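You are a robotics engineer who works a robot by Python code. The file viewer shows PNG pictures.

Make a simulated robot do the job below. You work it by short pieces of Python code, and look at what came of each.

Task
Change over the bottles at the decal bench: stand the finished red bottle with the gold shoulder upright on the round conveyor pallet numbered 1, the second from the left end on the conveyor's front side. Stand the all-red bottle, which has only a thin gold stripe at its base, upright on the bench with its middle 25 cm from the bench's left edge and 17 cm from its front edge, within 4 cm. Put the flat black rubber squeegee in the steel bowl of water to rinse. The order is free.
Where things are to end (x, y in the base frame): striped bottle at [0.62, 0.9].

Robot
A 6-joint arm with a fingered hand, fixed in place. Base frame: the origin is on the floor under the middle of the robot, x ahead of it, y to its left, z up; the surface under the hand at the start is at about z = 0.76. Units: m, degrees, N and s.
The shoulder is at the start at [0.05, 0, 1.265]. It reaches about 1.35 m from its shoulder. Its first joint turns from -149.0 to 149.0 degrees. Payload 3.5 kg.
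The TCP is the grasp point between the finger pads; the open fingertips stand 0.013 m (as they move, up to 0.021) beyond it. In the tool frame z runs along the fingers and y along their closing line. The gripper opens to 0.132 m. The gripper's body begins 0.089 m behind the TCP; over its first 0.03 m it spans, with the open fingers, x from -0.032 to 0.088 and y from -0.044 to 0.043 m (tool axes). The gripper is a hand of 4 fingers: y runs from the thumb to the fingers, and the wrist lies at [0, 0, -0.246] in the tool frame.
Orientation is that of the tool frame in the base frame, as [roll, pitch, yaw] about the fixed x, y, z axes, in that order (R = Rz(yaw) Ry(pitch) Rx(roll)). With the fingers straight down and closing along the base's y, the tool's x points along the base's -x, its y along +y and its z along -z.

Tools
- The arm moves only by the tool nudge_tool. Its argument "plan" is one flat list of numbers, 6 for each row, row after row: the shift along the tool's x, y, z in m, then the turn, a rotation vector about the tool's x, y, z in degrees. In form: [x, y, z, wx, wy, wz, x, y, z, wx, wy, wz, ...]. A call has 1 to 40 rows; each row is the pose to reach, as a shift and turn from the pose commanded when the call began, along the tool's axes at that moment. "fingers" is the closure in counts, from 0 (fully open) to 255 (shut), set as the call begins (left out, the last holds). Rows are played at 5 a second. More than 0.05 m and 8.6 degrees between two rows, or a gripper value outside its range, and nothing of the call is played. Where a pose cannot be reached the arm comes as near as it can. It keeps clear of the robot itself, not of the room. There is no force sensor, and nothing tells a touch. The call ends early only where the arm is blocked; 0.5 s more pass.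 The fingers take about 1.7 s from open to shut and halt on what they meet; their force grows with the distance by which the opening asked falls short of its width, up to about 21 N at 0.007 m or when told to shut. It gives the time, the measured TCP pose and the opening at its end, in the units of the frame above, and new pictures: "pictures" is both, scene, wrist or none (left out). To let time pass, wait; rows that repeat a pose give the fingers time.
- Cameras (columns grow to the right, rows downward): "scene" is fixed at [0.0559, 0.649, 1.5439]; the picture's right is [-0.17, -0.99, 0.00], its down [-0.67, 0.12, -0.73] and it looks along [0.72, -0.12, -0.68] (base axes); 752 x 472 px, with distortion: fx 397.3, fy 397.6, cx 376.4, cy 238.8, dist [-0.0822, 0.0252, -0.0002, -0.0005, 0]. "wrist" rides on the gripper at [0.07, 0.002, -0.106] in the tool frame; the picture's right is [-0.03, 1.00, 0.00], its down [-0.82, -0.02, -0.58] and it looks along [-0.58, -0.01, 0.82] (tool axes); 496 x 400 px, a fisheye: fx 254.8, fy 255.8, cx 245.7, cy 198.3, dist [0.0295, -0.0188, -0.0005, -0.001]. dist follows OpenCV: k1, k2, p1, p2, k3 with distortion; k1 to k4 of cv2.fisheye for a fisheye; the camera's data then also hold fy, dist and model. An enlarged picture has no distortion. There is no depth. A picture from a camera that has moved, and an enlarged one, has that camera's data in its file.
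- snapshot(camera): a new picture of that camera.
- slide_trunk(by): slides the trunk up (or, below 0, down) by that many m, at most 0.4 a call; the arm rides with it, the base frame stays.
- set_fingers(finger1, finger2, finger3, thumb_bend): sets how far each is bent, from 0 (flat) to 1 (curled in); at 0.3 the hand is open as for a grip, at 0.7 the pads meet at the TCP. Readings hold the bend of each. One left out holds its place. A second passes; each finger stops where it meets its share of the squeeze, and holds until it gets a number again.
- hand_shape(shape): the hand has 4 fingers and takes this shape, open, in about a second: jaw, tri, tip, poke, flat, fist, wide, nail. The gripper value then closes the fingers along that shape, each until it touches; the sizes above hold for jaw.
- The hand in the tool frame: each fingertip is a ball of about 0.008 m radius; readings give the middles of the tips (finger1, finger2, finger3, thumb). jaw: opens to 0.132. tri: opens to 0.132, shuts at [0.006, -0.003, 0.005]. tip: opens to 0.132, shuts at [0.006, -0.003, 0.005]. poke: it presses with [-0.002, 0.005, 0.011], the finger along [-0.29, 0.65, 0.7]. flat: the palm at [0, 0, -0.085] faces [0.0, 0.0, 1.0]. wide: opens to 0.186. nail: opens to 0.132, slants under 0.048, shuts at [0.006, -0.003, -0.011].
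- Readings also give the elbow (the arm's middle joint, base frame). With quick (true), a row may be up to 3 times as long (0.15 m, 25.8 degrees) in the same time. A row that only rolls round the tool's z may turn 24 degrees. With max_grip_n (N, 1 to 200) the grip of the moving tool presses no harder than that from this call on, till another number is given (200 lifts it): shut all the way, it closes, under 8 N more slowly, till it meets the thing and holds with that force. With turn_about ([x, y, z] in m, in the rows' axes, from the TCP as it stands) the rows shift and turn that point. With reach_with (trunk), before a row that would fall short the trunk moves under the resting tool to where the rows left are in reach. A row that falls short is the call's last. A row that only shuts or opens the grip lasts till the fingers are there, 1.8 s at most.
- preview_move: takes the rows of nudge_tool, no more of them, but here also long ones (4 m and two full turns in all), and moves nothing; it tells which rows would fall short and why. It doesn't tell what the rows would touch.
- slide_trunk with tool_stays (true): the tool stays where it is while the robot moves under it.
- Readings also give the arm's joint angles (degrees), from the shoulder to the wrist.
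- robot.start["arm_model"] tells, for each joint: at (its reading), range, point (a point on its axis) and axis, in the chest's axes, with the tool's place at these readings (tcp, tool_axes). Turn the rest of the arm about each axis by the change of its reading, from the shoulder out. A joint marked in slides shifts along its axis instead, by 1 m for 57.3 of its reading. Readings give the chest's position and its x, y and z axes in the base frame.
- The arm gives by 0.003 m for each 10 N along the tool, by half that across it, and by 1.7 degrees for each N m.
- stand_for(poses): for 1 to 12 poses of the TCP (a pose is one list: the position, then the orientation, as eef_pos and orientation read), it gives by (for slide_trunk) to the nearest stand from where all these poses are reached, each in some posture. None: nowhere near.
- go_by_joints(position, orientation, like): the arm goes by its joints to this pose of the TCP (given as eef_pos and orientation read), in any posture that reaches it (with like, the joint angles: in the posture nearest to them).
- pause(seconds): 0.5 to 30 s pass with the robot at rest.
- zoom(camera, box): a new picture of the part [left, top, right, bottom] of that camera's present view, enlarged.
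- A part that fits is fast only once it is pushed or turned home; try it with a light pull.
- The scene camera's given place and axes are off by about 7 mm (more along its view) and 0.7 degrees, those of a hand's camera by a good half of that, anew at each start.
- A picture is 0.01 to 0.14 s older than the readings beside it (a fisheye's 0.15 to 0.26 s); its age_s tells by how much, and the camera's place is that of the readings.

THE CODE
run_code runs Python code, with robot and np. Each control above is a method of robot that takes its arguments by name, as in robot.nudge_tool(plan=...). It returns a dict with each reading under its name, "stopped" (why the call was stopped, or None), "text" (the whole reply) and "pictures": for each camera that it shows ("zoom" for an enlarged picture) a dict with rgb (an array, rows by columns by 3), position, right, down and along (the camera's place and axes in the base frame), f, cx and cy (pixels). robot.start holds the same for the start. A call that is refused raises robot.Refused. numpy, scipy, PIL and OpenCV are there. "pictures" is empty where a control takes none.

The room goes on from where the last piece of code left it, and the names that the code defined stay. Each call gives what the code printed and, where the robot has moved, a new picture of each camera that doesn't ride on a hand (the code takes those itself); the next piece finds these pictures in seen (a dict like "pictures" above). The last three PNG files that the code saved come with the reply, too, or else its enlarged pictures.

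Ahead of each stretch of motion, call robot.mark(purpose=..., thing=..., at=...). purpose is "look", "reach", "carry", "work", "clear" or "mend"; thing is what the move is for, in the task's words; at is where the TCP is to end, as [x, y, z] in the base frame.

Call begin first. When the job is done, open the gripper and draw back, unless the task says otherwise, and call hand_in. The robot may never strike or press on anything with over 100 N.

Request:
begin()

```text
The code runs in /workdir/runs/start0.
t: 0.0
eef_pos: [0.7103, -0.0877, 1.0198]
orientation: [179.9, 0.0, 180.0]
grip_width: 0.132
shape: jaw
bend: [0.3, 0.3, 0.3, 0.3]
fingertips: [[0.0181, 0.0737, 0.0055], [-0.0182, 0.0745, 0.005], [-0.0179, -0.0735, 0.0052], [0.0186, -0.0738, 0.0046]]
joint angles: [7.5, 0.0, 5.4, 5.3, 0.0, -90.0, -97.5]
elbow: [0.6126, -0.0727, 1.2645]
trunk travel left (down, up): [-0.93, 0.04]
chest position: [-0.0011, 0.0005, 1.2656]
chest axes: [[1.0, 0.0, 0.0], [0.0, 1.0, 0.0], [0.0, 0.0, 1.0]]
at 0 s; pictures: scene
```

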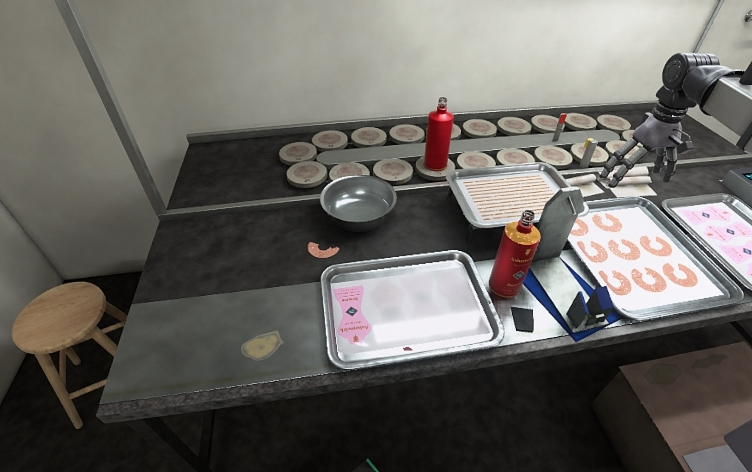

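```python
import json
print({k:v for k,v in robot.start.items() if k not in('pictures','text')})
for k,p in robot.start['pictures'].items(): print(k,{a:b for a,b in p.items() if a!='rgb'})
from PIL import Image
Z={}
for n,b in dict(a=[260,90,480,230],b=[460,180,640,350],c=[400,80,500,190]).items():
    r=robot.zoom(camera='scene',box=b)
    Z[n]=r['pictures']['zoom']
    print(n,{a:b for a,b in Z[n].items() if a!='rgb'},Z[n]['rgb'].shape)
    Image.fromarray(Z[n]['rgb']).save(f'z{n}.png')
```

```text
{'stopped': None, 't': 0.0, 'eef_pos': [0.7103, -0.0877, 1.0198], 'orientation': [179.9, 0.0, 180.0], 'grip_width': 0.132, 'shape': 'jaw', 'bend': [0.3, 0.3, 0.3, 0.3], 'fingertips': [[0.0181, 0.0737, 0.0055], [-0.0182, 0.0745, 0.005], [-0.0179, -0.0735, 0.0052], [0.0186, -0.0738, 0.0046]], 'joint angles': [7.5, 0.0, 5.4, 5.3, 0.0, -90.0, -97.5], 'elbow': [0.6126, -0.0727, 1.2645], 'trunk travel left (down, up)': [-0.93, 0.04], 'chest position': [-0.0011, 0.0005, 1.2656], 'chest axes': [[1.0, 0.0, 0.0], [0.0, 1.0, 0.0], [0.0, 0.0, 1.0]], 'arm_model': {'at': [7.53, 0.0, 5.4, 5.29, -0.01, -90.0, -97.53], 'range': [[-147.0, 147.0], [0.0, 0.0], [0.0, 18.0], [0.0, 18.0], [-164.0, 164.0], [-115.0, 115.0], [-172.0, 172.0]], 'point': [[0.05, 0.0, -0.11], [0.05, 0.0, 0.0], [0.5004, -0.0595, 0.0], [0.6118, -0.0742, 0.0], [0.6118, -0.0742, 0.0], [0.7109, -0.0873, 0.0], [0.7109, -0.0874, -0.065]], 'axis': [[0.0, 0.0, -1.0], [0.0, 0.0, 0.0], [0.9914, -0.131, 0.0], [0.9914, -0.131, 0.0], [0.9914, -0.131, 0.0], [-0.131, -0.9914, 0.0001], [-0.0001, -0.0001, -1.0]], 'slides': [False, False, True, True, False, False, False], 'tcp': [0.7109, -0.0874, -0.2464], 'tool_axes': [[-1.0, 0.0, 0.0001], [0.0, 1.0, -0.0001], [-0.0001, -0.0001, -1.0]]}}
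scene {'position': array([0.0559, 0.649 , 1.5439]), 'right': array([-0.1708, -0.9853,  0.    ]), 'down': array([-0.6744,  0.1169, -0.7291]), 'along': array([ 0.7184, -0.1245, -0.6844]), 'f': 397.3, 'cx': 376.4, 'cy': 238.8, 'fy': 397.6, 'dist': array([-0.0822,  0.0252, -0.0002, -0.0005,  0.    ]), 'model': 'radial', 'age_s': 0.039}
wrist {'position': array([ 0.6396, -0.0849,  1.1258]), 'right': array([2.530e-02, 9.997e-01, 5.000e-04]), 'down': array([ 0.8163, -0.0209,  0.5773]), 'along': array([ 0.5771, -0.0142, -0.8166]), 'f': 254.8, 'cx': 245.7, 'cy': 198.3, 'fy': 255.8, 'dist': array([ 0.0295, -0.0188, -0.0005, -0.001 ]), 'model': 'fisheye', 'age_s': 0.214}
a {'position': array([0.0559, 0.649 , 1.5439]), 'right': array([-0.1708, -0.9853,  0.    ]), 'down': array([-0.6744,  0.1169, -0.7291]), 'along': array([ 0.7184, -0.1245, -0.6844]), 'f': 1315.4, 'cx': 397.5, 'cy': 500.6, 'age_s': 0.039} (472, 752, 3)
b {'position': array([0.0559, 0.649 , 1.5439]), 'right': array([-0.1708, -0.9853,  0.    ]), 'down': array([-0.6744,  0.1169, -0.7291]), 'along': array([ 0.7184, -0.1245, -0.6844]), 'f': 1061.2, 'cx': -102.7, 'cy': 162.6, 'age_s': 0.039} (472, 752, 3)
c {'position': array([0.0559, 0.649 , 1.5439]), 'right': array([-0.1708, -0.9853,  0.    ]), 'down': array([-0.6744,  0.1169, -0.7291]), 'along': array([ 0.7184, -0.1245, -0.6844]), 'f': 1655.8, 'cx': 63.6, 'cy': 674.9, 'age_s': 0.039} (472, 752, 3)
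at 0 s; pictures: za.png, zb.png, zc.png
```

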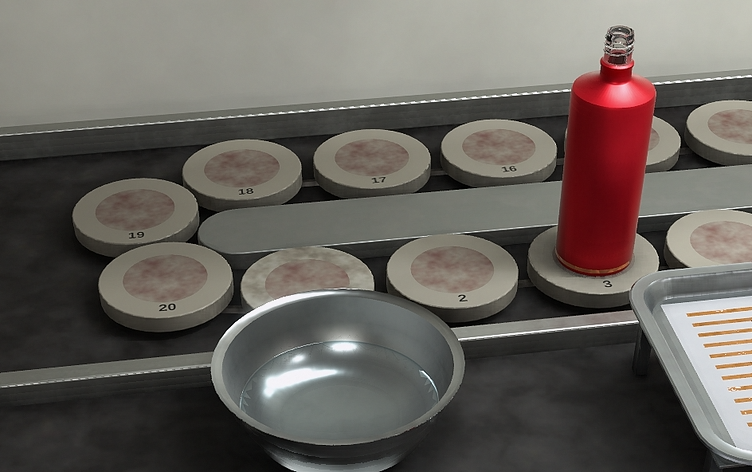

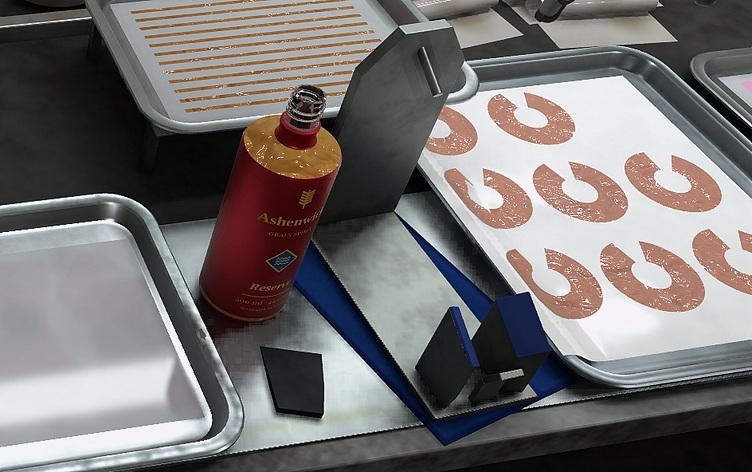

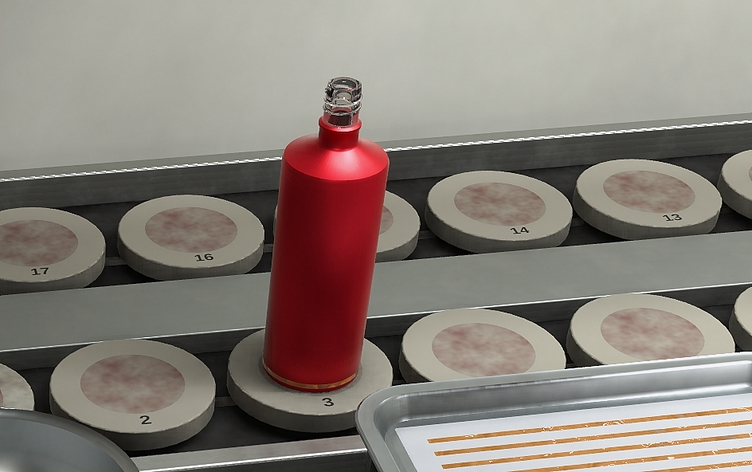

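```python
r=robot.snapshot(camera='wrist'); W0=r['pictures']['wrist']
Image.fromarray(W0['rgb']).resize((992,800),Image.LANCZOS).save('w0.png')
r=robot.snapshot(camera='scene'); S0=r['pictures']['scene']
Image.fromarray(S0['rgb']).resize((1504,944),Image.LANCZOS).save('s0.png')
r=robot.zoom(camera='scene',box=[480,270,580,345]); Z['d']=r['pictures']['zoom']
Image.fromarray(Z['d']['rgb']).save('zd.png')
print({a:b for a,b in Z['d'].items() if a!='rgb'})
```

```text
{'position': array([0.0559, 0.649 , 1.5439]), 'right': array([-0.1708, -0.9853,  0.    ]), 'down': array([-0.6744,  0.1169, -0.7291]), 'along': array([ 0.7184, -0.1245, -0.6844]), 'f': 2412.8, 'cx': -576.0, 'cy': -190.5, 'age_s': 0.039}
at 0 s; pictures: w0.png, s0.png, zd.png
```

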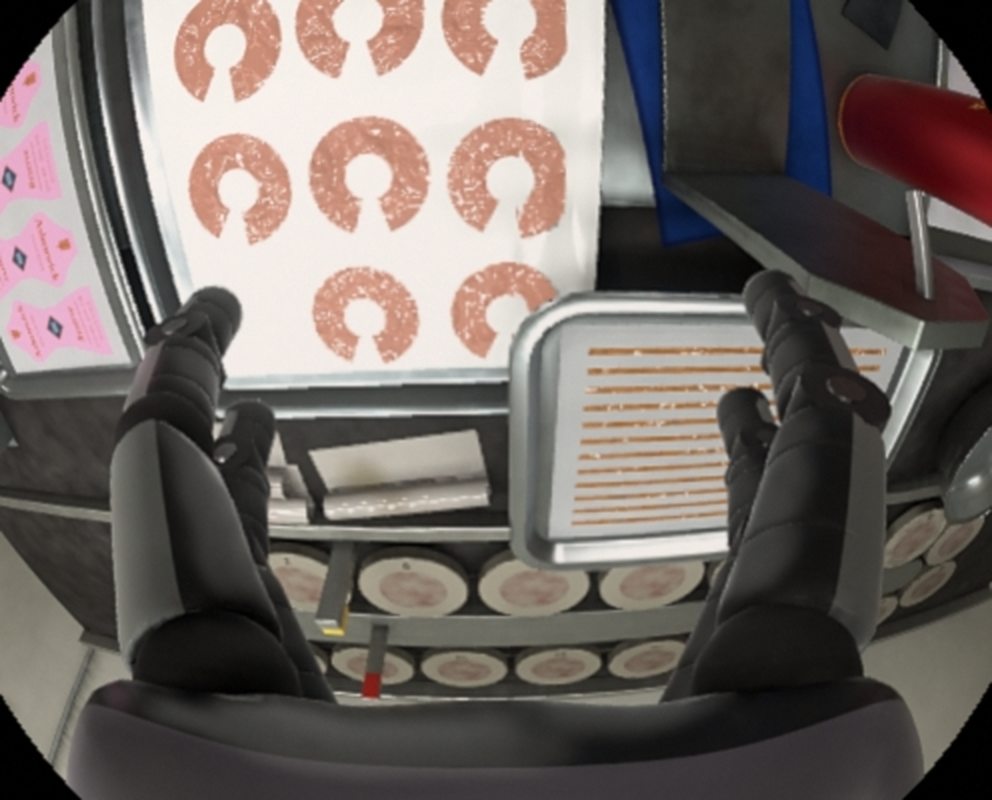

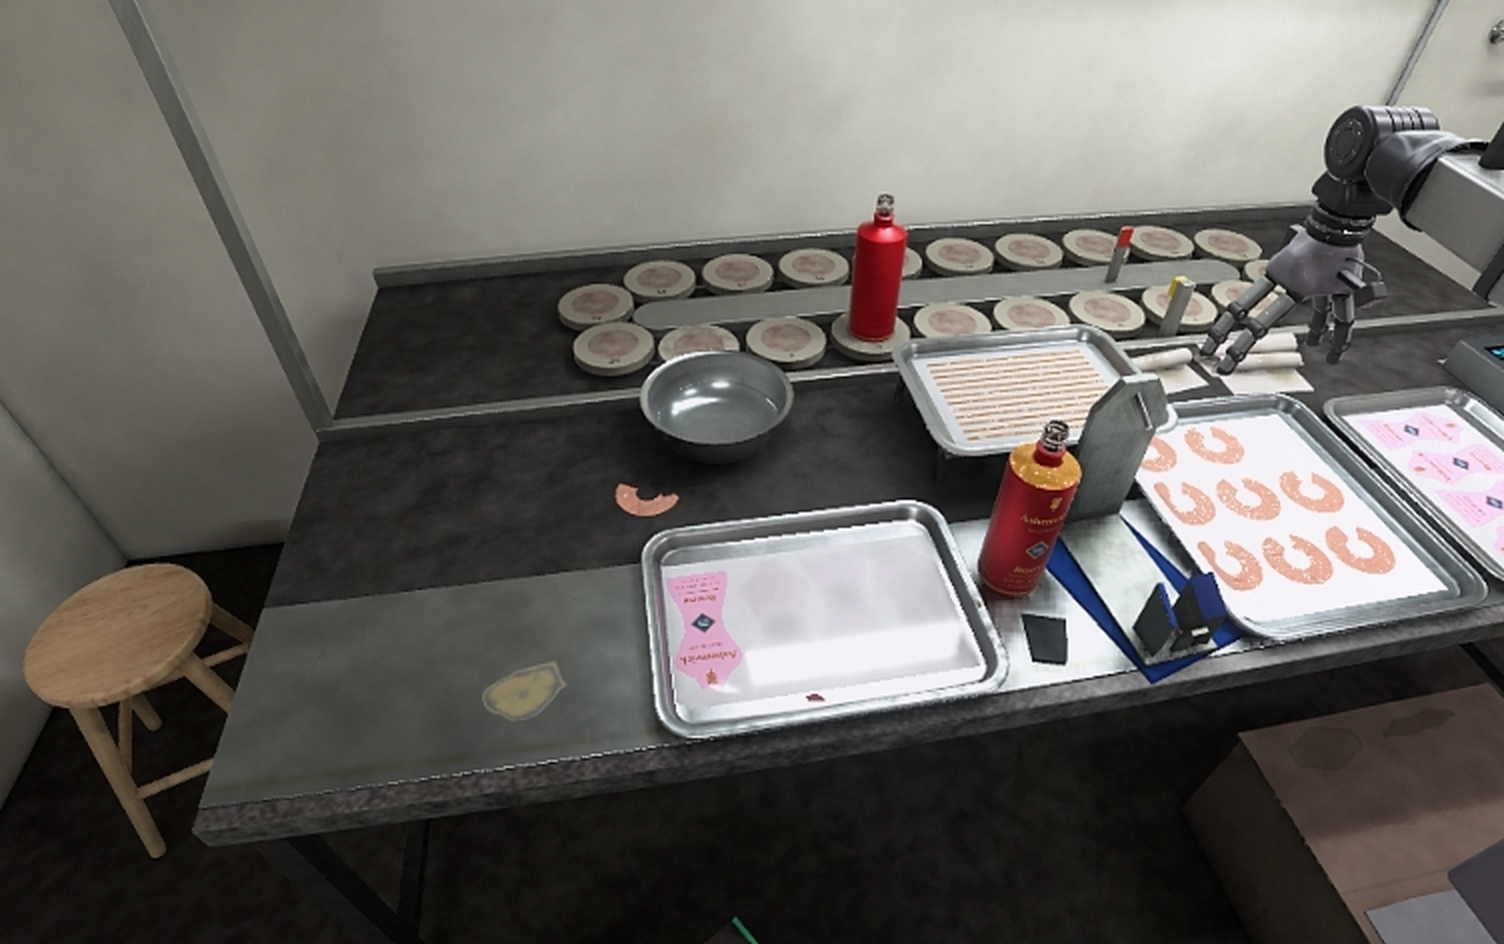

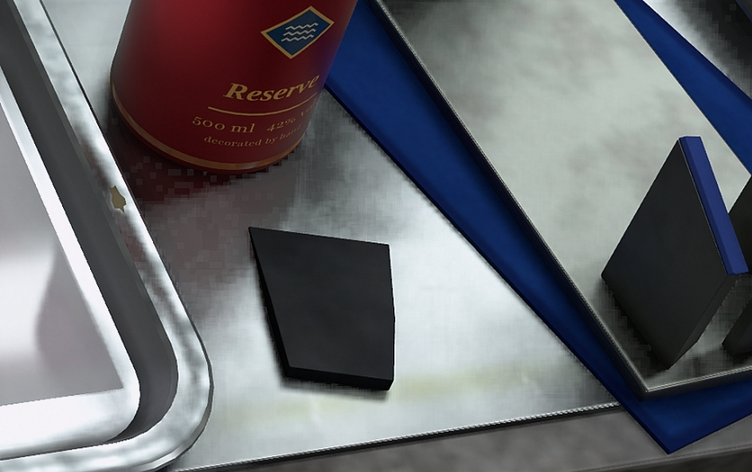

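```python
import cv2
from scipy.spatial.transform import Rotation as Rot
np.set_printoptions(precision=4,suppress=True)
def ray(p,u,v):
    K=np.array([[p['f'],0,p['cx']],[0,p.get('fy',p['f']),p['cy']],[0,0,1.]])
    pt=np.array([[[u,v]]],float)
    if p.get('model')=='fisheye': x,y=cv2.fisheye.undistortPoints(pt,K,np.array(p['dist'],float))[0,0]
    elif p.get('model')=='radial': x,y=cv2.undistortPointsIter(pt,K,np.array(p['dist'],float),None,None,(3,100,1e-9))[0,0]
    else: x,y=(u-p['cx'])/p['f'],(v-p['cy'])/p['f']
    d=x*np.array(p['right'])+y*np.array(p['down'])+np.array(p['along'])
    return np.array(p['position']),d/np.linalg.norm(d)
def onz(p,u,v,z):
    o,d=ray(p,u,v); return o+d*(z-o[2])/d[2]
def proj(p,X):
    X=np.atleast_2d(np.array(X,float))-p['position']
    C=np.stack([X@p['right'],X@p['down'],X@p['along']],1)
    K=np.array([[p['f'],0,p['cx']],[0,p.get('fy',p['f']),p['cy']],[0,0,1.]])
    if p.get('model')=='fisheye': return cv2.fisheye.projectPoints(C[None],np.zeros(3),np.zeros(3),K,np.array(p['dist'],float))[0][0]
    return cv2.projectPoints(C,np.zeros(3),np.zeros(3),K,np.array(p.get('dist',np.zeros(5)),float))[0][:,0]
def tri(*obs):
    A=np.zeros((3,3));b=np.zeros(3);rs=[ray(*o) for o in obs]
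    for o,d in rs:
        M=np.eye(3)-np.outer(d,d);A+=M;b+=M@o
    X=np.linalg.solve(A,b)
    return X,[round(float(np.linalg.norm(np.cross(X-o,d))),4) for o,d in rs]
for n,(u,v) in dict(FL=(199,808),BL=(320,442),F1=(700,740),F2=(1180,672),matBL=(264,607)).items(): print(n,onz(S0,u/2-.25,v/2-.25,.76))
for n,(u,v) in dict(a=(249,227),b=(389,244),c=(393,379),d=(287,366),e=(395,318)).items(): print('sq',n,onz(Z['d'],u,v,.768))
print('fix corner',tri((Z['b'],396,211),(W0,665/2,177/2)))
print('fix top R',tri((Z['b'],452,26),(W0,921/2,347/2)))
print('fix top L',tri((Z['b'],404,34),(W0,985/2,318/2)))
print('red post',tri((S0,1128/2,229/2),(W0,371/2,696/2)))
print('yellow post',tri((S0,1179/2,279/2),(W0,333/2,633/2)))
print('ring',tri((Z['b'],563,196),(W0,512/2,180/2)))
print('ring',tri((Z['b'],671,183),(W0,369/2,178/2)))
print('ring',tri((Z['b'],579,195),(W0,369/2,178/2)))
print('ring',tri((Z['b'],673,183),(W0,238/2,190/2)))
print('ring',tri((Z['b'],650,275),(W0,356/2,20/2)))
for z in (.76,.78,.8):
    print(z,'pal20',onz(Z['a'],165,277,z),'pal1',onz(Z['a'],308,280,z),'pal2',onz(Z['a'],452,268,z),'pal3',onz(Z['a'],593,256,z))
print(robot.start['text'])
```

```text
FL [0.4863 1.1548 0.76  ]
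BL [1.074  1.1547 0.76  ]
F1 [0.4837 0.6329 0.76  ]
F2 [0.4671 0.071  0.76  ]
matBL [0.7501 1.155  0.76  ]
sq a [0.576  0.2267 0.768 ]
sq b [0.5587 0.1758 0.768 ]
sq c [0.5004 0.2027 0.768 ]
sq d [0.5125 0.2395 0.768 ]
sq e [0.5258 0.1894 0.768 ]
fix corner (array([0.7015, 0.0315, 0.7825]), [0.0011, 0.0011])
fix top R (array([0.7041, 0.0569, 1.01  ]), [0.0007, 0.0007])
fix top L (array([0.6978, 0.1013, 1.0061]), [0.0043, 0.0043])
red post (array([ 1.2568, -0.2518,  0.8983]), [0.0097, 0.0097])
yellow post (array([ 1.0824, -0.2507,  0.8977]), [0.0053, 0.0053])
ring (array([ 0.6753, -0.0873,  0.8316]), [0.0253, 0.0253])
ring (array([ 0.6622, -0.171 ,  0.8477]), [0.0326, 0.0326])
ring (array([ 0.7006, -0.173 ,  0.7718]), [0.0028, 0.0028])
ring (array([ 0.6963, -0.2739,  0.7758]), [0.0038, 0.0038])
ring (array([ 0.5904, -0.1723,  0.771 ]), [0.0018, 0.0018])
0.76 pal20 [1.2633 0.6907 0.76  ] pal1 [1.2317 0.5415 0.76  ] pal2 [1.228  0.3865 0.76  ] pal3 [1.2249 0.231  0.76  ]
0.78 pal20 [1.2325 0.6896 0.78  ] pal1 [1.2017 0.5443 0.78  ] pal2 [1.1981 0.3932 0.78  ] pal3 [1.195  0.2416 0.78  ]
0.8 pal20 [1.2017 0.6885 0.8   ] pal1 [1.1717 0.547  0.8   ] pal2 [1.1682 0.3999 0.8   ] pal3 [1.1652 0.2523 0.8   ]
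t: 0.0
eef_pos: [0.7103, -0.0877, 1.0198]
orientation: [179.9, 0.0, 180.0]
grip_width: 0.132
shape: jaw
bend: [0.3, 0.3, 0.3, 0.3]
fingertips: [[0.0181, 0.0737, 0.0055], [-0.0182, 0.0745, 0.005], [-0.0179, -0.0735, 0.0052], [0.0186, -0.0738, 0.0046]]
joint angles: [7.5, 0.0, 5.4, 5.3, 0.0, -90.0, -97.5]
elbow: [0.6126, -0.0727, 1.2645]
trunk travel left (down, up): [-0.93, 0.04]
chest position: [-0.0011, 0.0005, 1.2656]
chest axes: [[1.0, 0.0, 0.0], [0.0, 1.0, 0.0], [0.0, 0.0, 1.0]]
at 0 s; pictures: none, as the robot has not moved
```

```python
def zoom(cam,box,name):
    r=robot.zoom(camera=cam,box=box); p=r['pictures']['zoom']; Z[name]=p
    Image.fromarray(p['rgb']).save(f'z_{name}.png'); print(name,p['rgb'].shape,p['f'],p['cx'],p['cy'],p['along']); return p
zoom('wrist',[140,250,360,360],'e')
zoom('scene',[455,105,635,185],'f')
zoom('scene',[590,100,700,195],'g')
```

```text
e (496, 496, 3) 464.8 236.5 17.5 [ 0.5771 -0.0142 -0.8166]
f (472, 752, 3) 1568.6 -311.8 617.0 [ 0.7184 -0.1245 -0.6844]
g (472, 752, 3) 1844.5 -926.0 679.6 [ 0.7184 -0.1245 -0.6844]
at 0 s; pictures: z_e.png, z_f.png, z_g.png
```

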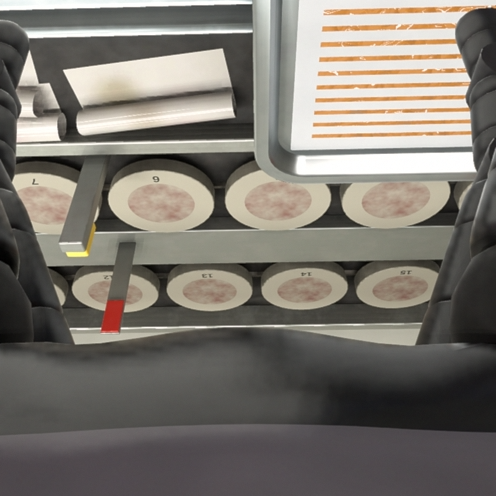

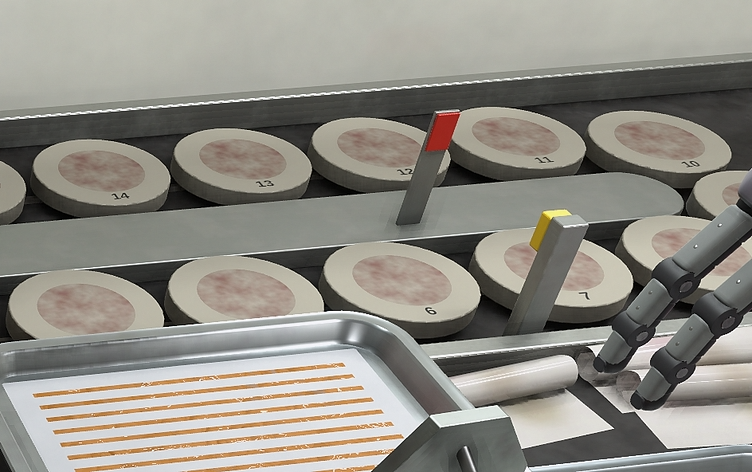

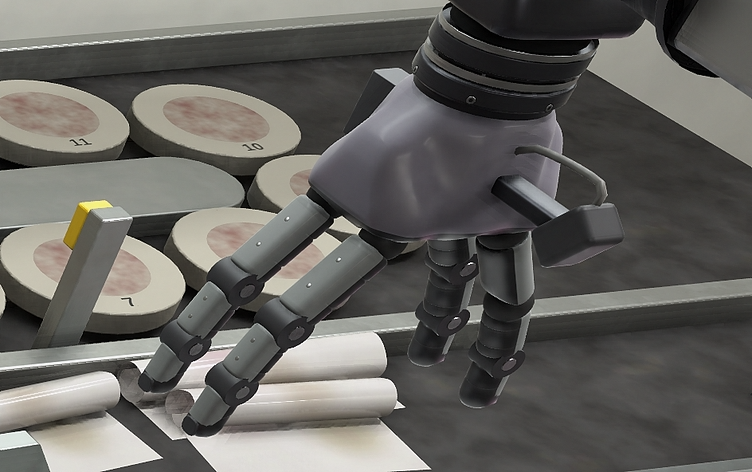

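```python
st=robot.start
def pose(r): return np.array(r['eef_pos']),Rot.from_euler('xyz',r['orientation'],degrees=True).as_matrix()
P,R=pose(st)
tips=np.array(st['fingertips'])@R.T+P
print(tips); print(proj(Z['g'],tips)); print(proj(W0,tips)*2)
cor=[((Z['f'],430,310),(Z['e'],156,180)),((Z['f'],264,184),(Z['e'],208,275)),((Z['f'],120,196),(Z['e'],306,273)),((Z['f'],584,296),(Z['e'],35,182)),
((Z['f'],399,280),(Z['e'],161,202)),((Z['f'],245,294),(Z['e'],277,201)),((Z['f'],34,395),(Z['e'],0,0)),((Z['f'],344,364),(Z['e'],313,136)),((Z['f'],356,348),(Z['e'],291,150)),((Z['f'],396,224),(Z['e'],135,243))]
for c in cor: print(tri(*c))
zoom('wrist',[260,0,496,200],'h')
zoom('scene',[80,180,280,440],'i')
zoom('scene',[490,175,600,270],'j')
```

```text
[[ 0.6922 -0.014   1.0144]
 [ 0.7285 -0.0132  1.0149]
 [ 0.7282 -0.1612  1.0145]
 [ 0.6917 -0.1615  1.0151]]
[[187.5425 433.0205]
 [142.8774 390.6178]
 [406.3199 363.5943]
 [457.9496 402.8816]]
[[766.2862 309.2585]
 [738.9025 420.3612]
 [246.8859 428.5718]
 [208.5251 321.9563]]
(array([ 1.105 , -0.1897,  0.7989]), [0.0054, 0.0054])
(array([ 1.3448, -0.1457,  0.7944]), [0.0086, 0.0086])
(array([ 1.3513, -0.001 ,  0.7908]), [0.0091, 0.0091])
(array([ 1.0907, -0.3234,  0.8084]), [0.0047, 0.0047])
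(array([ 1.1604, -0.1916,  0.7934]), [0.0073, 0.0073])
(array([ 1.1658, -0.0476,  0.7908]), [0.0072, 0.0072])
(array([0.3977, 0.3211, 1.3964]), [0.2017, 0.2017])
(array([ 0.969 , -0.0246,  0.853 ]), [0.0049, 0.0049])
(array([ 0.9871, -0.0435,  0.8535]), [0.005, 0.005])
(array([ 1.2573, -0.2398,  0.7915]), [0.0073, 0.0073])
h (496, 496, 3) 230.2 2.1 493.5 [ 0.5771 -0.0142 -0.8166]
i (472, 752, 3) 684.7 702.5 105.4 [ 0.7184 -0.1245 -0.6844]
j (472, 752, 3) 1921.3 -456.6 316.6 [ 0.7184 -0.1245 -0.6844]
at 0 s; pictures: z_h.png, z_i.png, z_j.png
```

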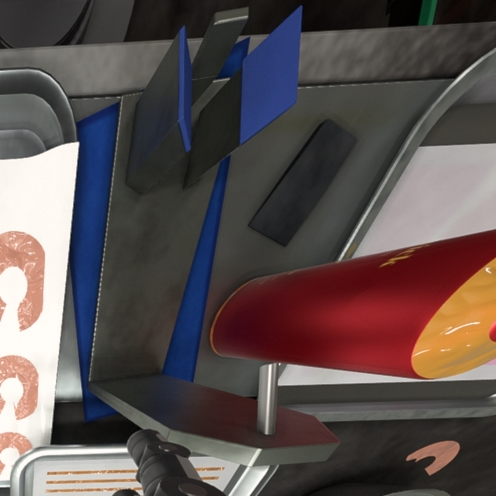

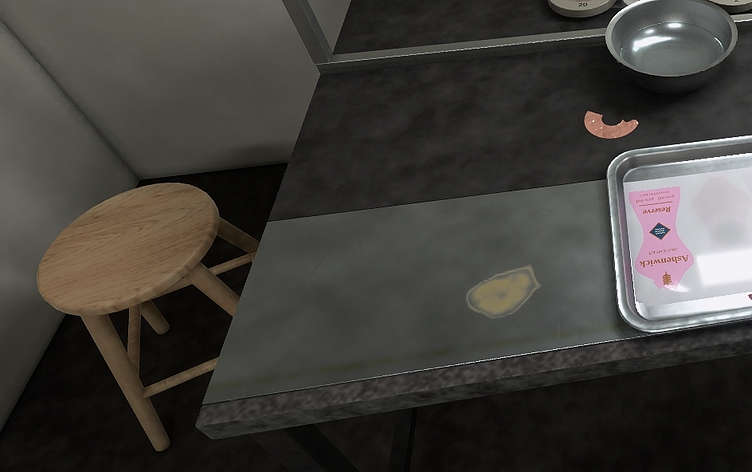

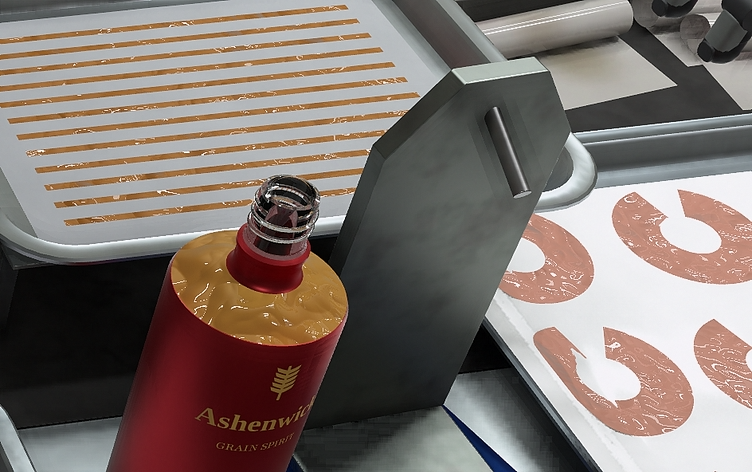

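```python
from scipy.optimize import least_squares
def adj(p,d,wrist=False):
    q=dict(p); 
    B=np.stack([p['right'],p['down'],p['along']],1)
    U,_,Vt=np.linalg.svd(B);B=U@Vt
    B2=B@Rot.from_rotvec(d[3:]).as_matrix()
    q['position']=np.array(p['position'])+B@d[:3]; q['right'],q['down'],q['along']=B2.T
    return q
pairs=[((Z['f'],430,310),(Z['e'],156,180)),((Z['f'],264,184),(Z['e'],208,275)),((Z['f'],120,196),(Z['e'],306,273)),((Z['f'],584,296),(Z['e'],35,182)),
((Z['f'],399,280),(Z['e'],161,202)),((Z['f'],245,294),(Z['e'],277,201)),((Z['f'],344,364),(Z['e'],313,136)),((Z['f'],356,348),(Z['e'],291,150)),
((Z['j'],443,404),(Z['h'],89,381)),((Z['d'],249,227),(Z['h'],286,246)),((Z['d'],389,244),(Z['h'],249,225)),((Z['d'],393,379),(Z['h'],329,118)),((Z['d'],287,366),(Z['h'],356,138)),
((Z['j'],466,83),(Z['h'],339,441)),((Z['j'],452,70),(Z['h'],328,461)),((Z['j'],548,70),(Z['h'],261,448)),((Z['j'],533,57),(Z['h'],250,466)),((Z['b'],529,292),(Z['h'],184,26)),]
tipS=[(202,420),(157,378),(426,350),(478,391)]
tipW=np.array([(773,299),(742,413),(249,424),(214,315)])/2
def res(x,show=False):
    ds,dw=x[:6],x[6:12]; out=[]
    out+=list(ds[:3]/.005)+list(ds[3:]/np.radians(.45))+list(dw[:3]/.003)+list(dw[3:]/np.radians(.27))
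    out+=list(((proj(adj(Z['g'],ds),tips)-tipS)/3).ravel())
    out+=list(((proj(adj(W0,dw),tips)-tipW)/4).ravel())
    for a,b in pairs:
        X,e=tri((adj(a[0],ds),*a[1:]),(adj(b[0],dw),*b[1:]))
        o1,d1=ray(adj(a[0],ds),*a[1:]);o2,d2=ray(adj(b[0],dw),*b[1:]);n=np.cross(d1,d2);n/=np.linalg.norm(n)
        out.append((o1-o2)@n/.0015)
        if show: print(X,e)
    c=onz(adj(Z['i'],ds),194,427,x[12]); c2=onz(adj(Z['i'],ds),320,73,x[12])
    out+=[(c[0]-.45)/.005,(c[1]-1.15)/.005,(c2[1]-c[1])/.002,(x[12]-.76)/.004]
    if show: print(c,c2)
    return np.array(out)
s=least_squares(res,np.r_[np.zeros(12),.76],loss='soft_l1',x_scale=.01); print(s.x,res(s.x,True))
dS,dW=s.x[:6],s.x[6:12]
```

```text
[ 1.1259 -0.1976  0.7789] [0.0005, 0.0005]
[ 1.3639 -0.1498  0.778 ] [0.0001, 0.0001]
[ 1.3665 -0.0015  0.7765] [0.0004, 0.0004]
[ 1.1251 -0.3457  0.7788] [0.0008, 0.0008]
[ 1.1818 -0.1992  0.7737] [0.0008, 0.0008]
[ 1.1805 -0.0492  0.7757] [0.0003, 0.0003]
[ 0.9797 -0.025   0.8401] [0.0002, 0.0002]
[ 0.9987 -0.0445  0.8401] [0.0002, 0.0002]
[0.7023 0.0345 0.7718] [0.0003, 0.0003]
[0.5741 0.2295 0.7617] [0.0004, 0.0004]
[0.5571 0.179  0.7623] [0.0006, 0.0006]
[0.4957 0.2084 0.7678] [0.0004, 0.0004]
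[0.5074 0.2435 0.7662] [0.0008, 0.0008]
[0.6986 0.105  1.0025] [0.0006, 0.0006]
[0.71   0.1065 1.0031] [0.0005, 0.0005]
[0.7013 0.0624 1.003 ] [0.0004, 0.0004]
[0.713  0.0633 1.0025] [0.0001, 0.0001]
[0.5127 0.0324 0.8629] [0.0145, 0.0145]
[0.4497 1.1513 0.7604] [1.0534 1.1524 0.7604]
[ 0.0007 -0.0009  0.005  -0.0096 -0.0032 -0.0046 -0.001   0.0016  0.0004
 -0.0012 -0.0016  0.0037  0.7604] [ 0.1335 -0.1794  0.9944 -1.221  -0.4047 -0.584  -0.3328  0.5326  0.1279
 -0.257  -0.3431  0.7812  0.3492  0.0637  0.4056 -0.28   -0.4039  0.3085
 -0.4247 -0.0475 -0.3359  0.3281  0.1651  0.0634  0.1283 -0.0346 -0.2878
  0.1413 -0.7185  0.088   0.5047 -1.0168  1.0079  0.4289 -0.2317 -0.3229
 -0.4642 -0.5158 -0.7734 -0.5865  1.0157  0.7467 -0.6729  0.583   0.1368
 19.3664 -0.065   0.2573  0.5455  0.1046]
at 0 s; pictures: none, as the robot has not moved
```

```python
pairs=pairs[:-1]
s=least_squares(res,np.r_[np.zeros(12),.76],loss='soft_l1',x_scale=.01); dS,dW=s.x[:6],s.x[6:12]; print(s.x)
A=lambda n: adj(Z[n],dS)
SC=adj(S0,dS)
for z in (.777,):
    print(z,'pal20',onz(A('a'),165,277,z),'pal1',onz(A('a'),308,280,z),'pal2',onz(A('a'),452,268,z),'pal3',onz(A('a'),593,256,z))
    print('pal 4,5,6',onz(A('c'),484,357,z),onz(A('f'),245,294,z),onz(A('f'),399,280,z))
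zoom('scene',[412,90,468,185],'k')
zoom('scene',[480,200,555,305],'l')
zoom('scene',[300,150,415,240],'m')
```

```text
[ 0.0004 -0.0006  0.0052 -0.0094 -0.003  -0.0047 -0.0014  0.0016 -0.0002
 -0.001  -0.001   0.0039  0.7604]
0.777 pal20 [1.2121 0.6943 0.777 ] pal1 [1.1829 0.5508 0.777 ] pal2 [1.1802 0.4019 0.777 ] pal3 [1.1779 0.2525 0.777 ]
pal 4,5,6 [1.1686 0.1047 0.777 ] [ 1.1793 -0.0483  0.777 ] [ 1.1786 -0.1964  0.777 ]
k (472, 752, 3) 1929.8 63.3 733.3 [ 0.7184 -0.1245 -0.6844]
l (472, 752, 3) 1753.5 -255.8 173.7 [ 0.7184 -0.1245 -0.6844]
m (472, 752, 3) 2069.8 475.2 465.2 [ 0.7184 -0.1245 -0.6844]
at 0 s; pictures: z_k.png, z_l.png, z_m.png
```

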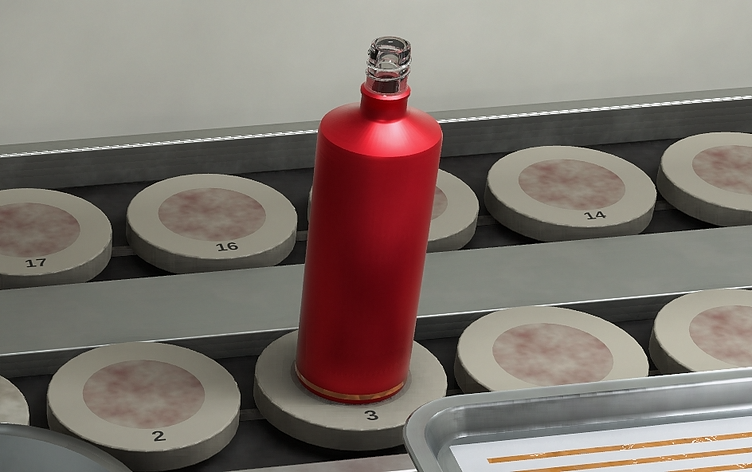

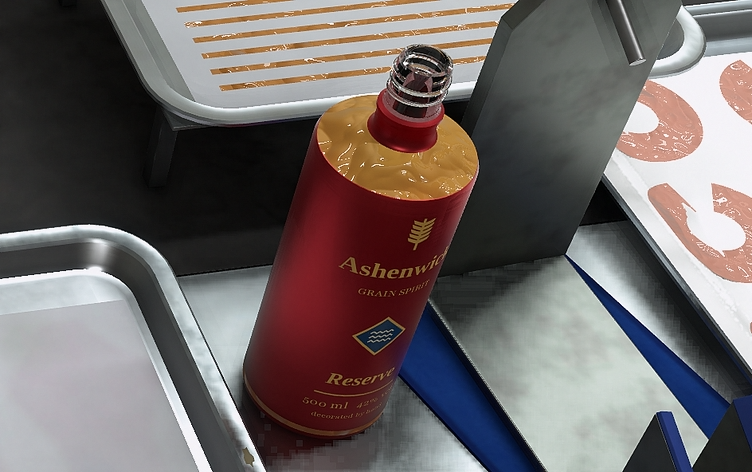

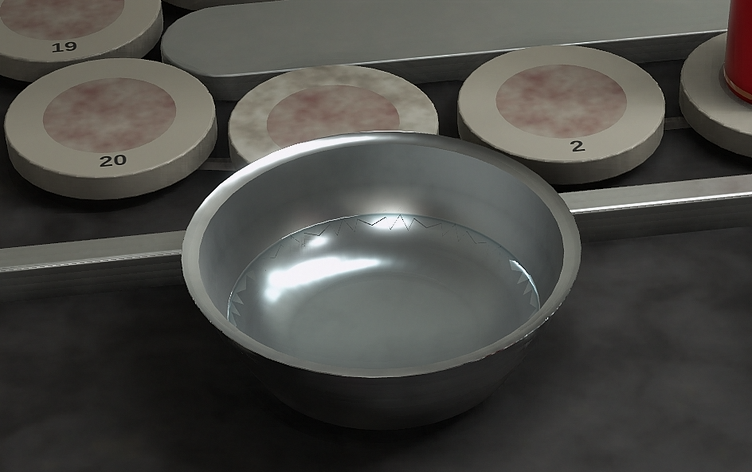

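```python
def fitcirc(p,uv,z):
    X=np.array([onz(p,u,v,z)[:2] for u,v in uv])
    f=lambda c: np.linalg.norm(X-c[:2],axis=1)-c[2]
    s=least_squares(f,np.r_[X.mean(0),.05]); return s.x,np.abs(s.fun).max()
def circ(c,z,r): 
    t=np.linspace(0,2*np.pi,60); return np.stack([c[0]+r*np.cos(t),c[1]+r*np.sin(t),0*t+z],1)
def overlay(p,curves,name,sc=2):
    im=cv2.resize(p['rgb'],None,fx=sc,fy=sc,interpolation=cv2.INTER_CUBIC).copy()
    for c in curves:
        uv=(proj(p,c)+.5)*sc
        cv2.polylines(im,[np.int32(uv*8)],False,(0,255,0),1,cv2.LINE_AA,3)
    Image.fromarray(im).save(name)
# finished bottle
print('fin base',fitcirc(A('d'),[(110,85),(122,122),(160,155),(220,174),(265,170),(295,148)],.762))
for z in (.95,.96,.97,.98): print(z,'fin shoulder',fitcirc(A('j'),[(171,272),(185,305),(230,337),(280,346),(325,338),(348,305),(330,268),(200,235)],z))
print('str base',fitcirc(A('k'),[(296,368),(305,388),(330,401),(360,404),(390,398),(407,382)],.777))
for z in (.97,.98,.99): print(z,'str shoulder',fitcirc(A('k'),[(317,127),(335,147),(385,157),(425,152),(442,133),(420,112),(340,107)],z))
for z in (.82,.83,.84,.85): print(z,'bowl',fitcirc(A('m'),[(181,258),(215,190),(300,143),(380,130),(480,146),(560,195),(581,252),(550,317),(470,365),(380,378),(290,366),(210,320)],z))
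print('bowl base',fitcirc(A('m'),[(270,392),(320,420),(380,429),(440,420),(490,395)],.762))
print('pal1',fitcirc(A('m'),[(229,125),(250,90),(290,72),(340,64),(400,75),(432,100),(439,125)],.777))
print('pal2',fitcirc(A('m'),[(458,100),(490,60),(555,44),(630,62),(665,108),(640,148),(570,164),(490,145)],.777))
print('pal20',fitcirc(A('m'),[(5,128),(40,77),(115,57),(190,76),(215,112),(185,160),(105,178),(30,163)],.777))
print('pal1 inner',fitcirc(A('m'),[(266,122),(290,95),(335,85),(380,95),(400,120)],.777))
```

```text
fin base (array([0.6382, 0.2201, 0.0396]), np.float64(0.0003525627939672607))
0.95 fin shoulder (array([0.6355, 0.2224, 0.0387]), np.float64(0.0006215006944043852))
0.96 fin shoulder (array([0.6257, 0.2296, 0.0381]), np.float64(0.0006109813572347661))
0.97 fin shoulder (array([0.616 , 0.2368, 0.0374]), np.float64(0.0006004620200378424))
0.98 fin shoulder (array([0.6062, 0.244 , 0.0368]), np.float64(0.0005899426829791068))
str base (array([1.1798, 0.251 , 0.0396]), np.float64(0.0004959016280754527))
0.97 str shoulder (array([1.1636, 0.258 , 0.0386]), np.float64(0.0016059225866889293))
0.98 str shoulder (array([1.1443, 0.2648, 0.0379]), np.float64(0.0015777888519681732))
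0.99 str shoulder (array([1.125 , 0.2717, 0.0372]), np.float64(0.001549655117412535))
0.82 bowl (array([0.989 , 0.5446, 0.1132]), np.float64(0.0012068608558976485))
0.83 bowl (array([0.9761, 0.546 , 0.1116]), np.float64(0.0011901179074116086))
0.84 bowl (array([0.9632, 0.5474, 0.11  ]), np.float64(0.0011733749589202536))
0.85 bowl (array([0.9503, 0.5489, 0.1085]), np.float64(0.0011566320108363504))
bowl base (array([0.9793, 0.5462, 0.0803]), np.float64(0.0001329345904929613))
pal1 (array([1.1784, 0.5513, 0.0678]), np.float64(0.0010453512197187431))
pal2 (array([1.1765, 0.402 , 0.0685]), np.float64(0.0017975095933350782))
pal20 (array([1.2086, 0.6936, 0.0686]), np.float64(0.0031939520009013067))
pal1 inner (array([1.1781, 0.5524, 0.0433]), np.float64(0.00012339052578087817))
at 0 s; pictures: none, as the robot has not moved
```

```python
def onaxis(p,u,v,c):
    o,d=ray(p,u,v); t=((np.array(c)-o[:2])@d[:2])/(d[:2]@d[:2]); return o+t*d
print('fin top',onaxis(A('j'),287,195,[.638,.220]),'str top',onaxis(A('k'),389,47,[1.180,.251]))
print('pin',tri((A('j'),522,194),(adj(Z['h'],dW),268,363)))
print('vblock',tri((A('b'),452,307),(adj(Z['h'],dW),243,141)),tri((A('b'),529,292),(adj(Z['h'],dW),184,151)))
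for n,(u,v) in dict(FL=(950,456),BL=(893,348),BR=(1105,326),FR=(1178,420)).items(): print('raised tray',n,onz(SC,u/2,v/2,.855))
for n,(u,v) in dict(FL=(665,735),BL=(642,540),BR=(935,500),FR=(1008,680)).items(): print('tray',n,onz(SC,u/2,v/2,.785))
p=zoom('scene',[620,20,752,190],'n')
a=np.radians(-7.53);e=np.array([np.cos(a),np.sin(a),0]);l=np.array([-e[1],e[0],0]);S=np.array([.05,0,1.2655])
cur=[np.array([S+e*.4,S+e*.667])]
for r in (.45,.55):
  for h in (.05,.08):
    cur.append(np.array([S+e*r+l*sy*h+np.array([0,0,sz*h]) for sy,sz in((1,1),(1,-1),(-1,-1),(-1,1),(1,1))]))
overlay(A('n'),cur,'arm.png')
```

```text
fin top [0.639  0.2214 1.0008] str top [1.1805 0.2523 1.0163]
pin (array([0.663 , 0.0815, 0.9614]), [0.0007, 0.0007])
vblock (array([0.5332, 0.0954, 0.8392]), [0.0012, 0.0012]) (array([0.5346, 0.0409, 0.8542]), [0.0081, 0.0081])
raised tray FL [0.7649 0.2701 0.855 ]
raised tray BL [1.0119 0.2719 0.855 ]
raised tray BR [ 1.0199 -0.0852  0.855 ]
raised tray FR [ 0.7839 -0.0729  0.855 ]
tray FL [0.4741 0.6695 0.785 ]
tray BL [0.7489 0.6743 0.785 ]
tray BR [0.756  0.2819 0.785 ]
tray FR [0.4757 0.2925 0.785 ]
n (472, 752, 3) 1019.8 -294.6 600.5 [ 0.7184 -0.1245 -0.6844]
at 0 s; pictures: z_n.png, arm.png
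```

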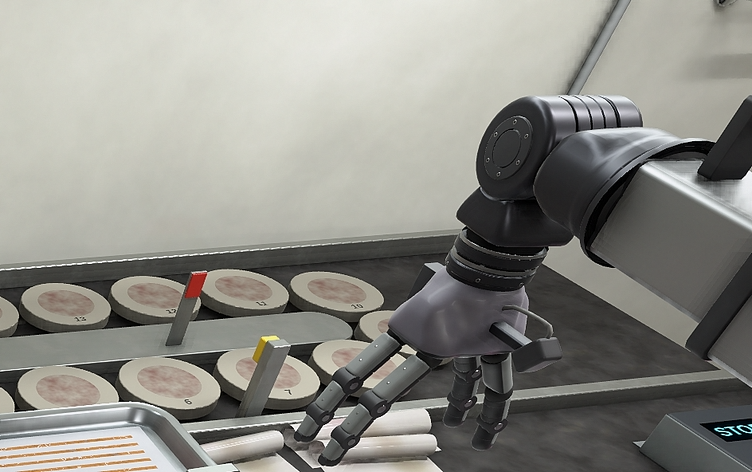

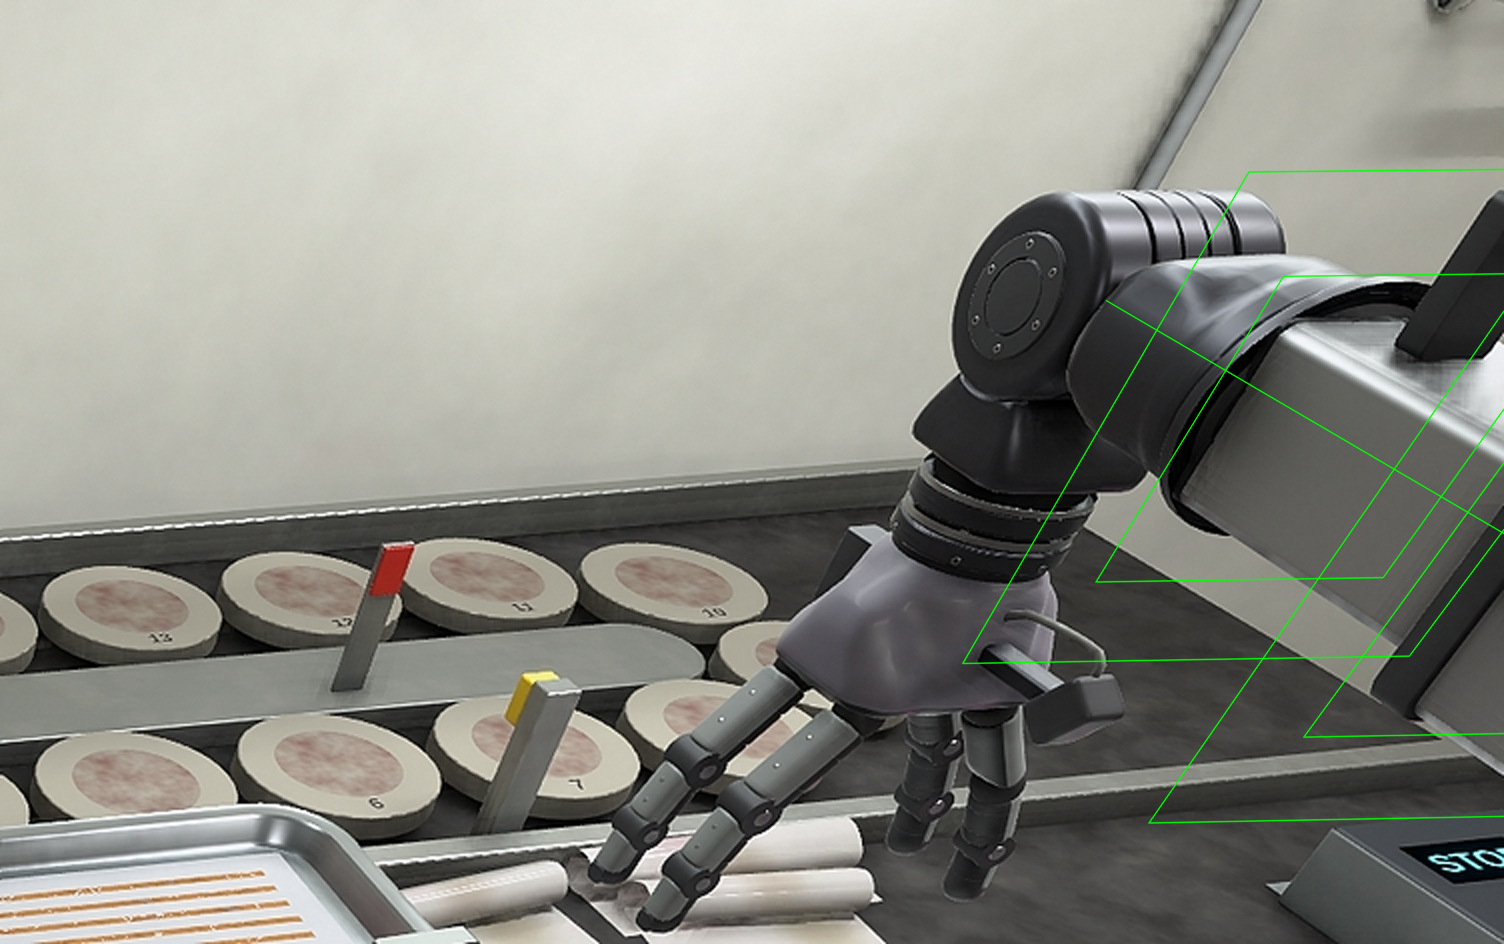

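```python
for plan in ([0,0,.2,0,0,0],[0,0,.05,0,0,0],[0,0,-.03,0,0,0],[0,0,-.08,0,0,0],[-.1,0,-.1,0,-50,0]):
    r=robot.preview_move(plan=plan); print(plan,r['text'],'\n')
def Rtool(th,psi):
    th,psi=np.radians([th,psi]); h=np.array([np.cos(psi),np.sin(psi),0]); up=np.array([0,0,1.])
    z=h*np.cos(th)-up*np.sin(th); y=np.cross(up,h); return np.stack([np.cross(y,z),y,z],1)
eul=lambda R: list(Rot.from_matrix(R).as_euler('xyz',degrees=True))
print(Rtool(90,0),eul(Rtool(35,-30)))
for P_,R_ in (([.638,.22,.912],Rtool(35,-30)),([1.178,.551,.927],Rtool(35,20)),([1.18,.251,.927],Rtool(35,0)),([.62,.9,.912],Rtool(35,45)),([.533,.215,.77],Rtool(90,-20)),([.98,.546,.85],Rtool(90,20))):
    print(robot.stand_for(poses=[P_+eul(R_)])['text'])
```

```text
[0, 0, 0.2, 0, 0, 0] would fall short: row 1 (row 1: the arm can't take that pose from this posture; short by 0.2 m and 0.0 degrees; the last pose is in reach with the trunk moved by -0.2 m; with reach_with the robot looks for a place from which the rows are in reach)
fingertips at the last pose, as now bent (base frame): [[0.693, -0.013, 0.814], [0.729, -0.013, 0.814], [0.729, -0.161, 0.814], [0.693, -0.161, 0.814]] 

[0, 0, 0.05, 0, 0, 0] would fall short: row 1 (row 1: the arm can't take that pose from this posture; short by 0.05 m and 0.0 degrees; the last pose is in reach with the trunk moved by -0.05 m; with reach_with the robot looks for a place from which the rows are in reach)
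fingertips at the last pose, as now bent (base frame): [[0.693, -0.013, 0.964], [0.729, -0.013, 0.964], [0.729, -0.161, 0.964], [0.693, -0.161, 0.964]] 

[0, 0, -0.03, 0, 0, 0] would fall short: row 1 (row 1: the arm can't take that pose from this posture; short by 0.03 m and 0.0 degrees; no clear posture reaches the last pose from here; with reach_with the robot looks for a place from which the rows are in reach)
fingertips at the last pose, as now bent (base frame): [[0.693, -0.013, 1.044], [0.729, -0.013, 1.044], [0.729, -0.161, 1.044], [0.693, -0.161, 1.044]] 

[0, 0, -0.08, 0, 0, 0] would fall short: row 1 (row 1: the arm can't take that pose from this posture; short by 0.08 m and 0.0 degrees; no clear posture reaches the last pose from here; with reach_with the robot looks for a place from which the rows are in reach)
fingertips at the last pose, as now bent (base frame): [[0.693, -0.013, 1.094], [0.729, -0.013, 1.094], [0.729, -0.161, 1.094], [0.693, -0.161, 1.094]] 

[-0.1, 0, -0.1, 0, -50, 0] would fall short: row 1 (row 1: the arm can't take that pose from this posture; short by 0.141 m and 50.0 degrees; no clear posture reaches the last pose from here; with reach_with the robot looks for a place from which the rows are in reach)
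fingertips at the last pose, as now bent (base frame): [[0.803, -0.013, 1.102], [0.826, -0.013, 1.13], [0.826, -0.161, 1.13], [0.803, -0.161, 1.102]] 

[[-1.  0.  0.]
 [ 0.  1.  0.]
 [-0.  0. -1.]] [np.float64(180.0), np.float64(54.999999999999986), np.float64(150.00000000000003)]
by: None
by: None
by: None
by: None
by: None
by: None
at 0 s; pictures: scene
```

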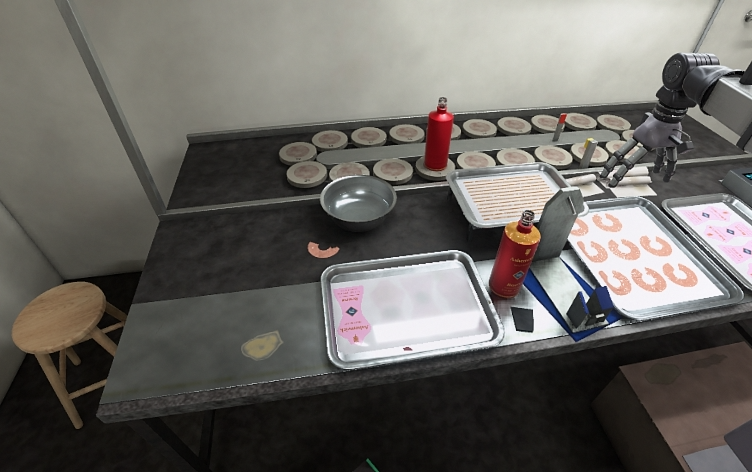

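```python
L=.2464; SH=np.array([.05,0])
cmd={'P':np.array([.7103,-.0877,1.0195]),'R':Rtool(90,0)}
def wrist_of(P,R): return P-L*R[:,2]
def ss(s,a=0,b=1):
    t=np.clip((s-a)/(b-a),0,1); return t*t*(3-2*t)
def sample(f,dmax=.04,amax=7.,ramp=3):
    S=np.linspace(0,1,401); Q=[f(s) for s in S]
    c=[0]
    for (p0,r0),(p1,r1) in zip(Q,Q[1:]):
        c.append(c[-1]+max(np.linalg.norm(p1-p0)/dmax,np.degrees(Rot.from_matrix(r0.T@r1).magnitude())/amax,1e-9))
    c=np.array(c); n=2
    while True:
        w=np.array([min(1,(i+1)/(ramp+.5),(n-i)/(ramp+.5)) for i in range(n)])
        if w.sum()>=c[-1]: break
        n+=1
    return [f(np.interp(x,c,S)) for x in np.cumsum(w)/w.sum()*c[-1]]
def rows(poses):
    out=[]
    for P,R in poses: out+=list(cmd['R'].T@(P-cmd['P']))+list(Rot.from_matrix(cmd['R'].T@R).as_rotvec(degrees=True))
    return [float(x) for x in out]
def brief(r): print({k:r.get(k) for k in('stopped','t','eef_pos','orientation','grip_width','bend','joint angles','chest position')})
def play(poses,**kw):
    r=robot.nudge_tool(plan=rows(poses),**kw); cmd['P'],cmd['R']=poses[-1][0].copy(),poses[-1][1].copy(); brief(r); print('cmd',cmd['P'],np.round(eul(cmd['R']),1)); return r
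def trunk(by):
    r=robot.slide_trunk(by=float(by)); cmd['P']=cmd['P']+[0,0,by]; brief(r); print('cmd',cmd['P']); return r
def polar(w): d=w[:2]-SH; return np.array([np.linalg.norm(d),np.arctan2(d[1],d[0])])
def unpolar(q,z): return np.array([SH[0]+q[0]*np.cos(q[1]),q[0]*np.sin(q[1]),z])
def show(poses):
    for P,R in poses:
        w=wrist_of(P,R); q=polar(w); print(P,'r %.3f a %.1f wz %.4f'%(q[0],np.degrees(q[1]),w[2]))
TH=30
FIN=np.array([.6385,.2205]); STR=np.array([1.180,.2515]); PAL=np.array([1.178,.5515])
def grasp_pose(c,psi,wz,th=TH):
    R=Rtool(th,psi); P=np.r_[c,0]-.005*R[:,2]; P[2]=wz+L*R[2,2]; return P,R
w0=wrist_of(cmd['P'],cmd['R']); wz=w0[2]
Pg,Rg=grasp_pose(FIN,-30,wz); q0,q1=polar(w0),polar(wrist_of(Pg,Rg))
def f(s):
    R=Rtool(90-60*ss(s,-.15,.7)*0-60*(1-(1-min(s/.75,1))**2),-30*ss(s,.1,1))
    q=np.array([q0[0]+(q1[0]-q0[0])*(1-(1-s)**2.5),q0[1]+(q1[1]-q0[1])*s**1.7])
    return unpolar(q,wz)+L*R[:,2],R
path=sample(f); show(path); print(len(path)); print(robot.preview_move(plan=rows(path))['text'])
overlay(adj(Z['h'],dW),[circ(FIN,.762,.039),circ(FIN,.948,.039)],'o.png')
```

```text
[ 0.7141 -0.0868  1.0196] r 0.662 a -7.5 wz 1.2659
[ 0.7219 -0.0841  1.0207] r 0.653 a -7.4 wz 1.2659
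[ 0.7336 -0.078   1.0242] r 0.640 a -7.0 wz 1.2659
[ 0.747  -0.0683  1.0313] r 0.625 a -6.3 wz 1.2659
[ 0.7596 -0.0563  1.0415] r 0.610 a -5.2 wz 1.2659
[ 0.7708 -0.0428  1.0544] r 0.596 a -3.8 wz 1.2659
[ 0.7799 -0.0281  1.0696] r 0.581 a -1.9 wz 1.2659
[ 0.7858 -0.0123  1.0865] r 0.568 a 0.5 wz 1.2659
[0.7871 0.0053 1.1042] r 0.555 a 3.6 wz 1.2659
[0.7819 0.0263 1.1213] r 0.542 a 7.6 wz 1.2659
[0.7667 0.0543 1.1355] r 0.532 a 13.0 wz 1.2659
[0.7451 0.0843 1.1419] r 0.525 a 18.4 wz 1.2659
[0.7219 0.1138 1.1427] r 0.521 a 23.2 wz 1.2659
[0.6986 0.1432 1.1427] r 0.519 a 27.8 wz 1.2659
[0.6752 0.1726 1.1427] r 0.519 a 32.2 wz 1.2659
[0.6551 0.1977 1.1427] r 0.518 a 35.9 wz 1.2659
[0.6416 0.2144 1.1427] r 0.518 a 38.3 wz 1.2659
[0.6347 0.2227 1.1427] r 0.518 a 39.5 wz 1.2659
18
every row is in reach
fingertips at the last pose, as now bent (base frame): [[0.668, 0.289, 1.124], [0.684, 0.28, 1.155], [0.61, 0.152, 1.155], [0.594, 0.161, 1.124]]
at 0 s; pictures: scene, o.png
```

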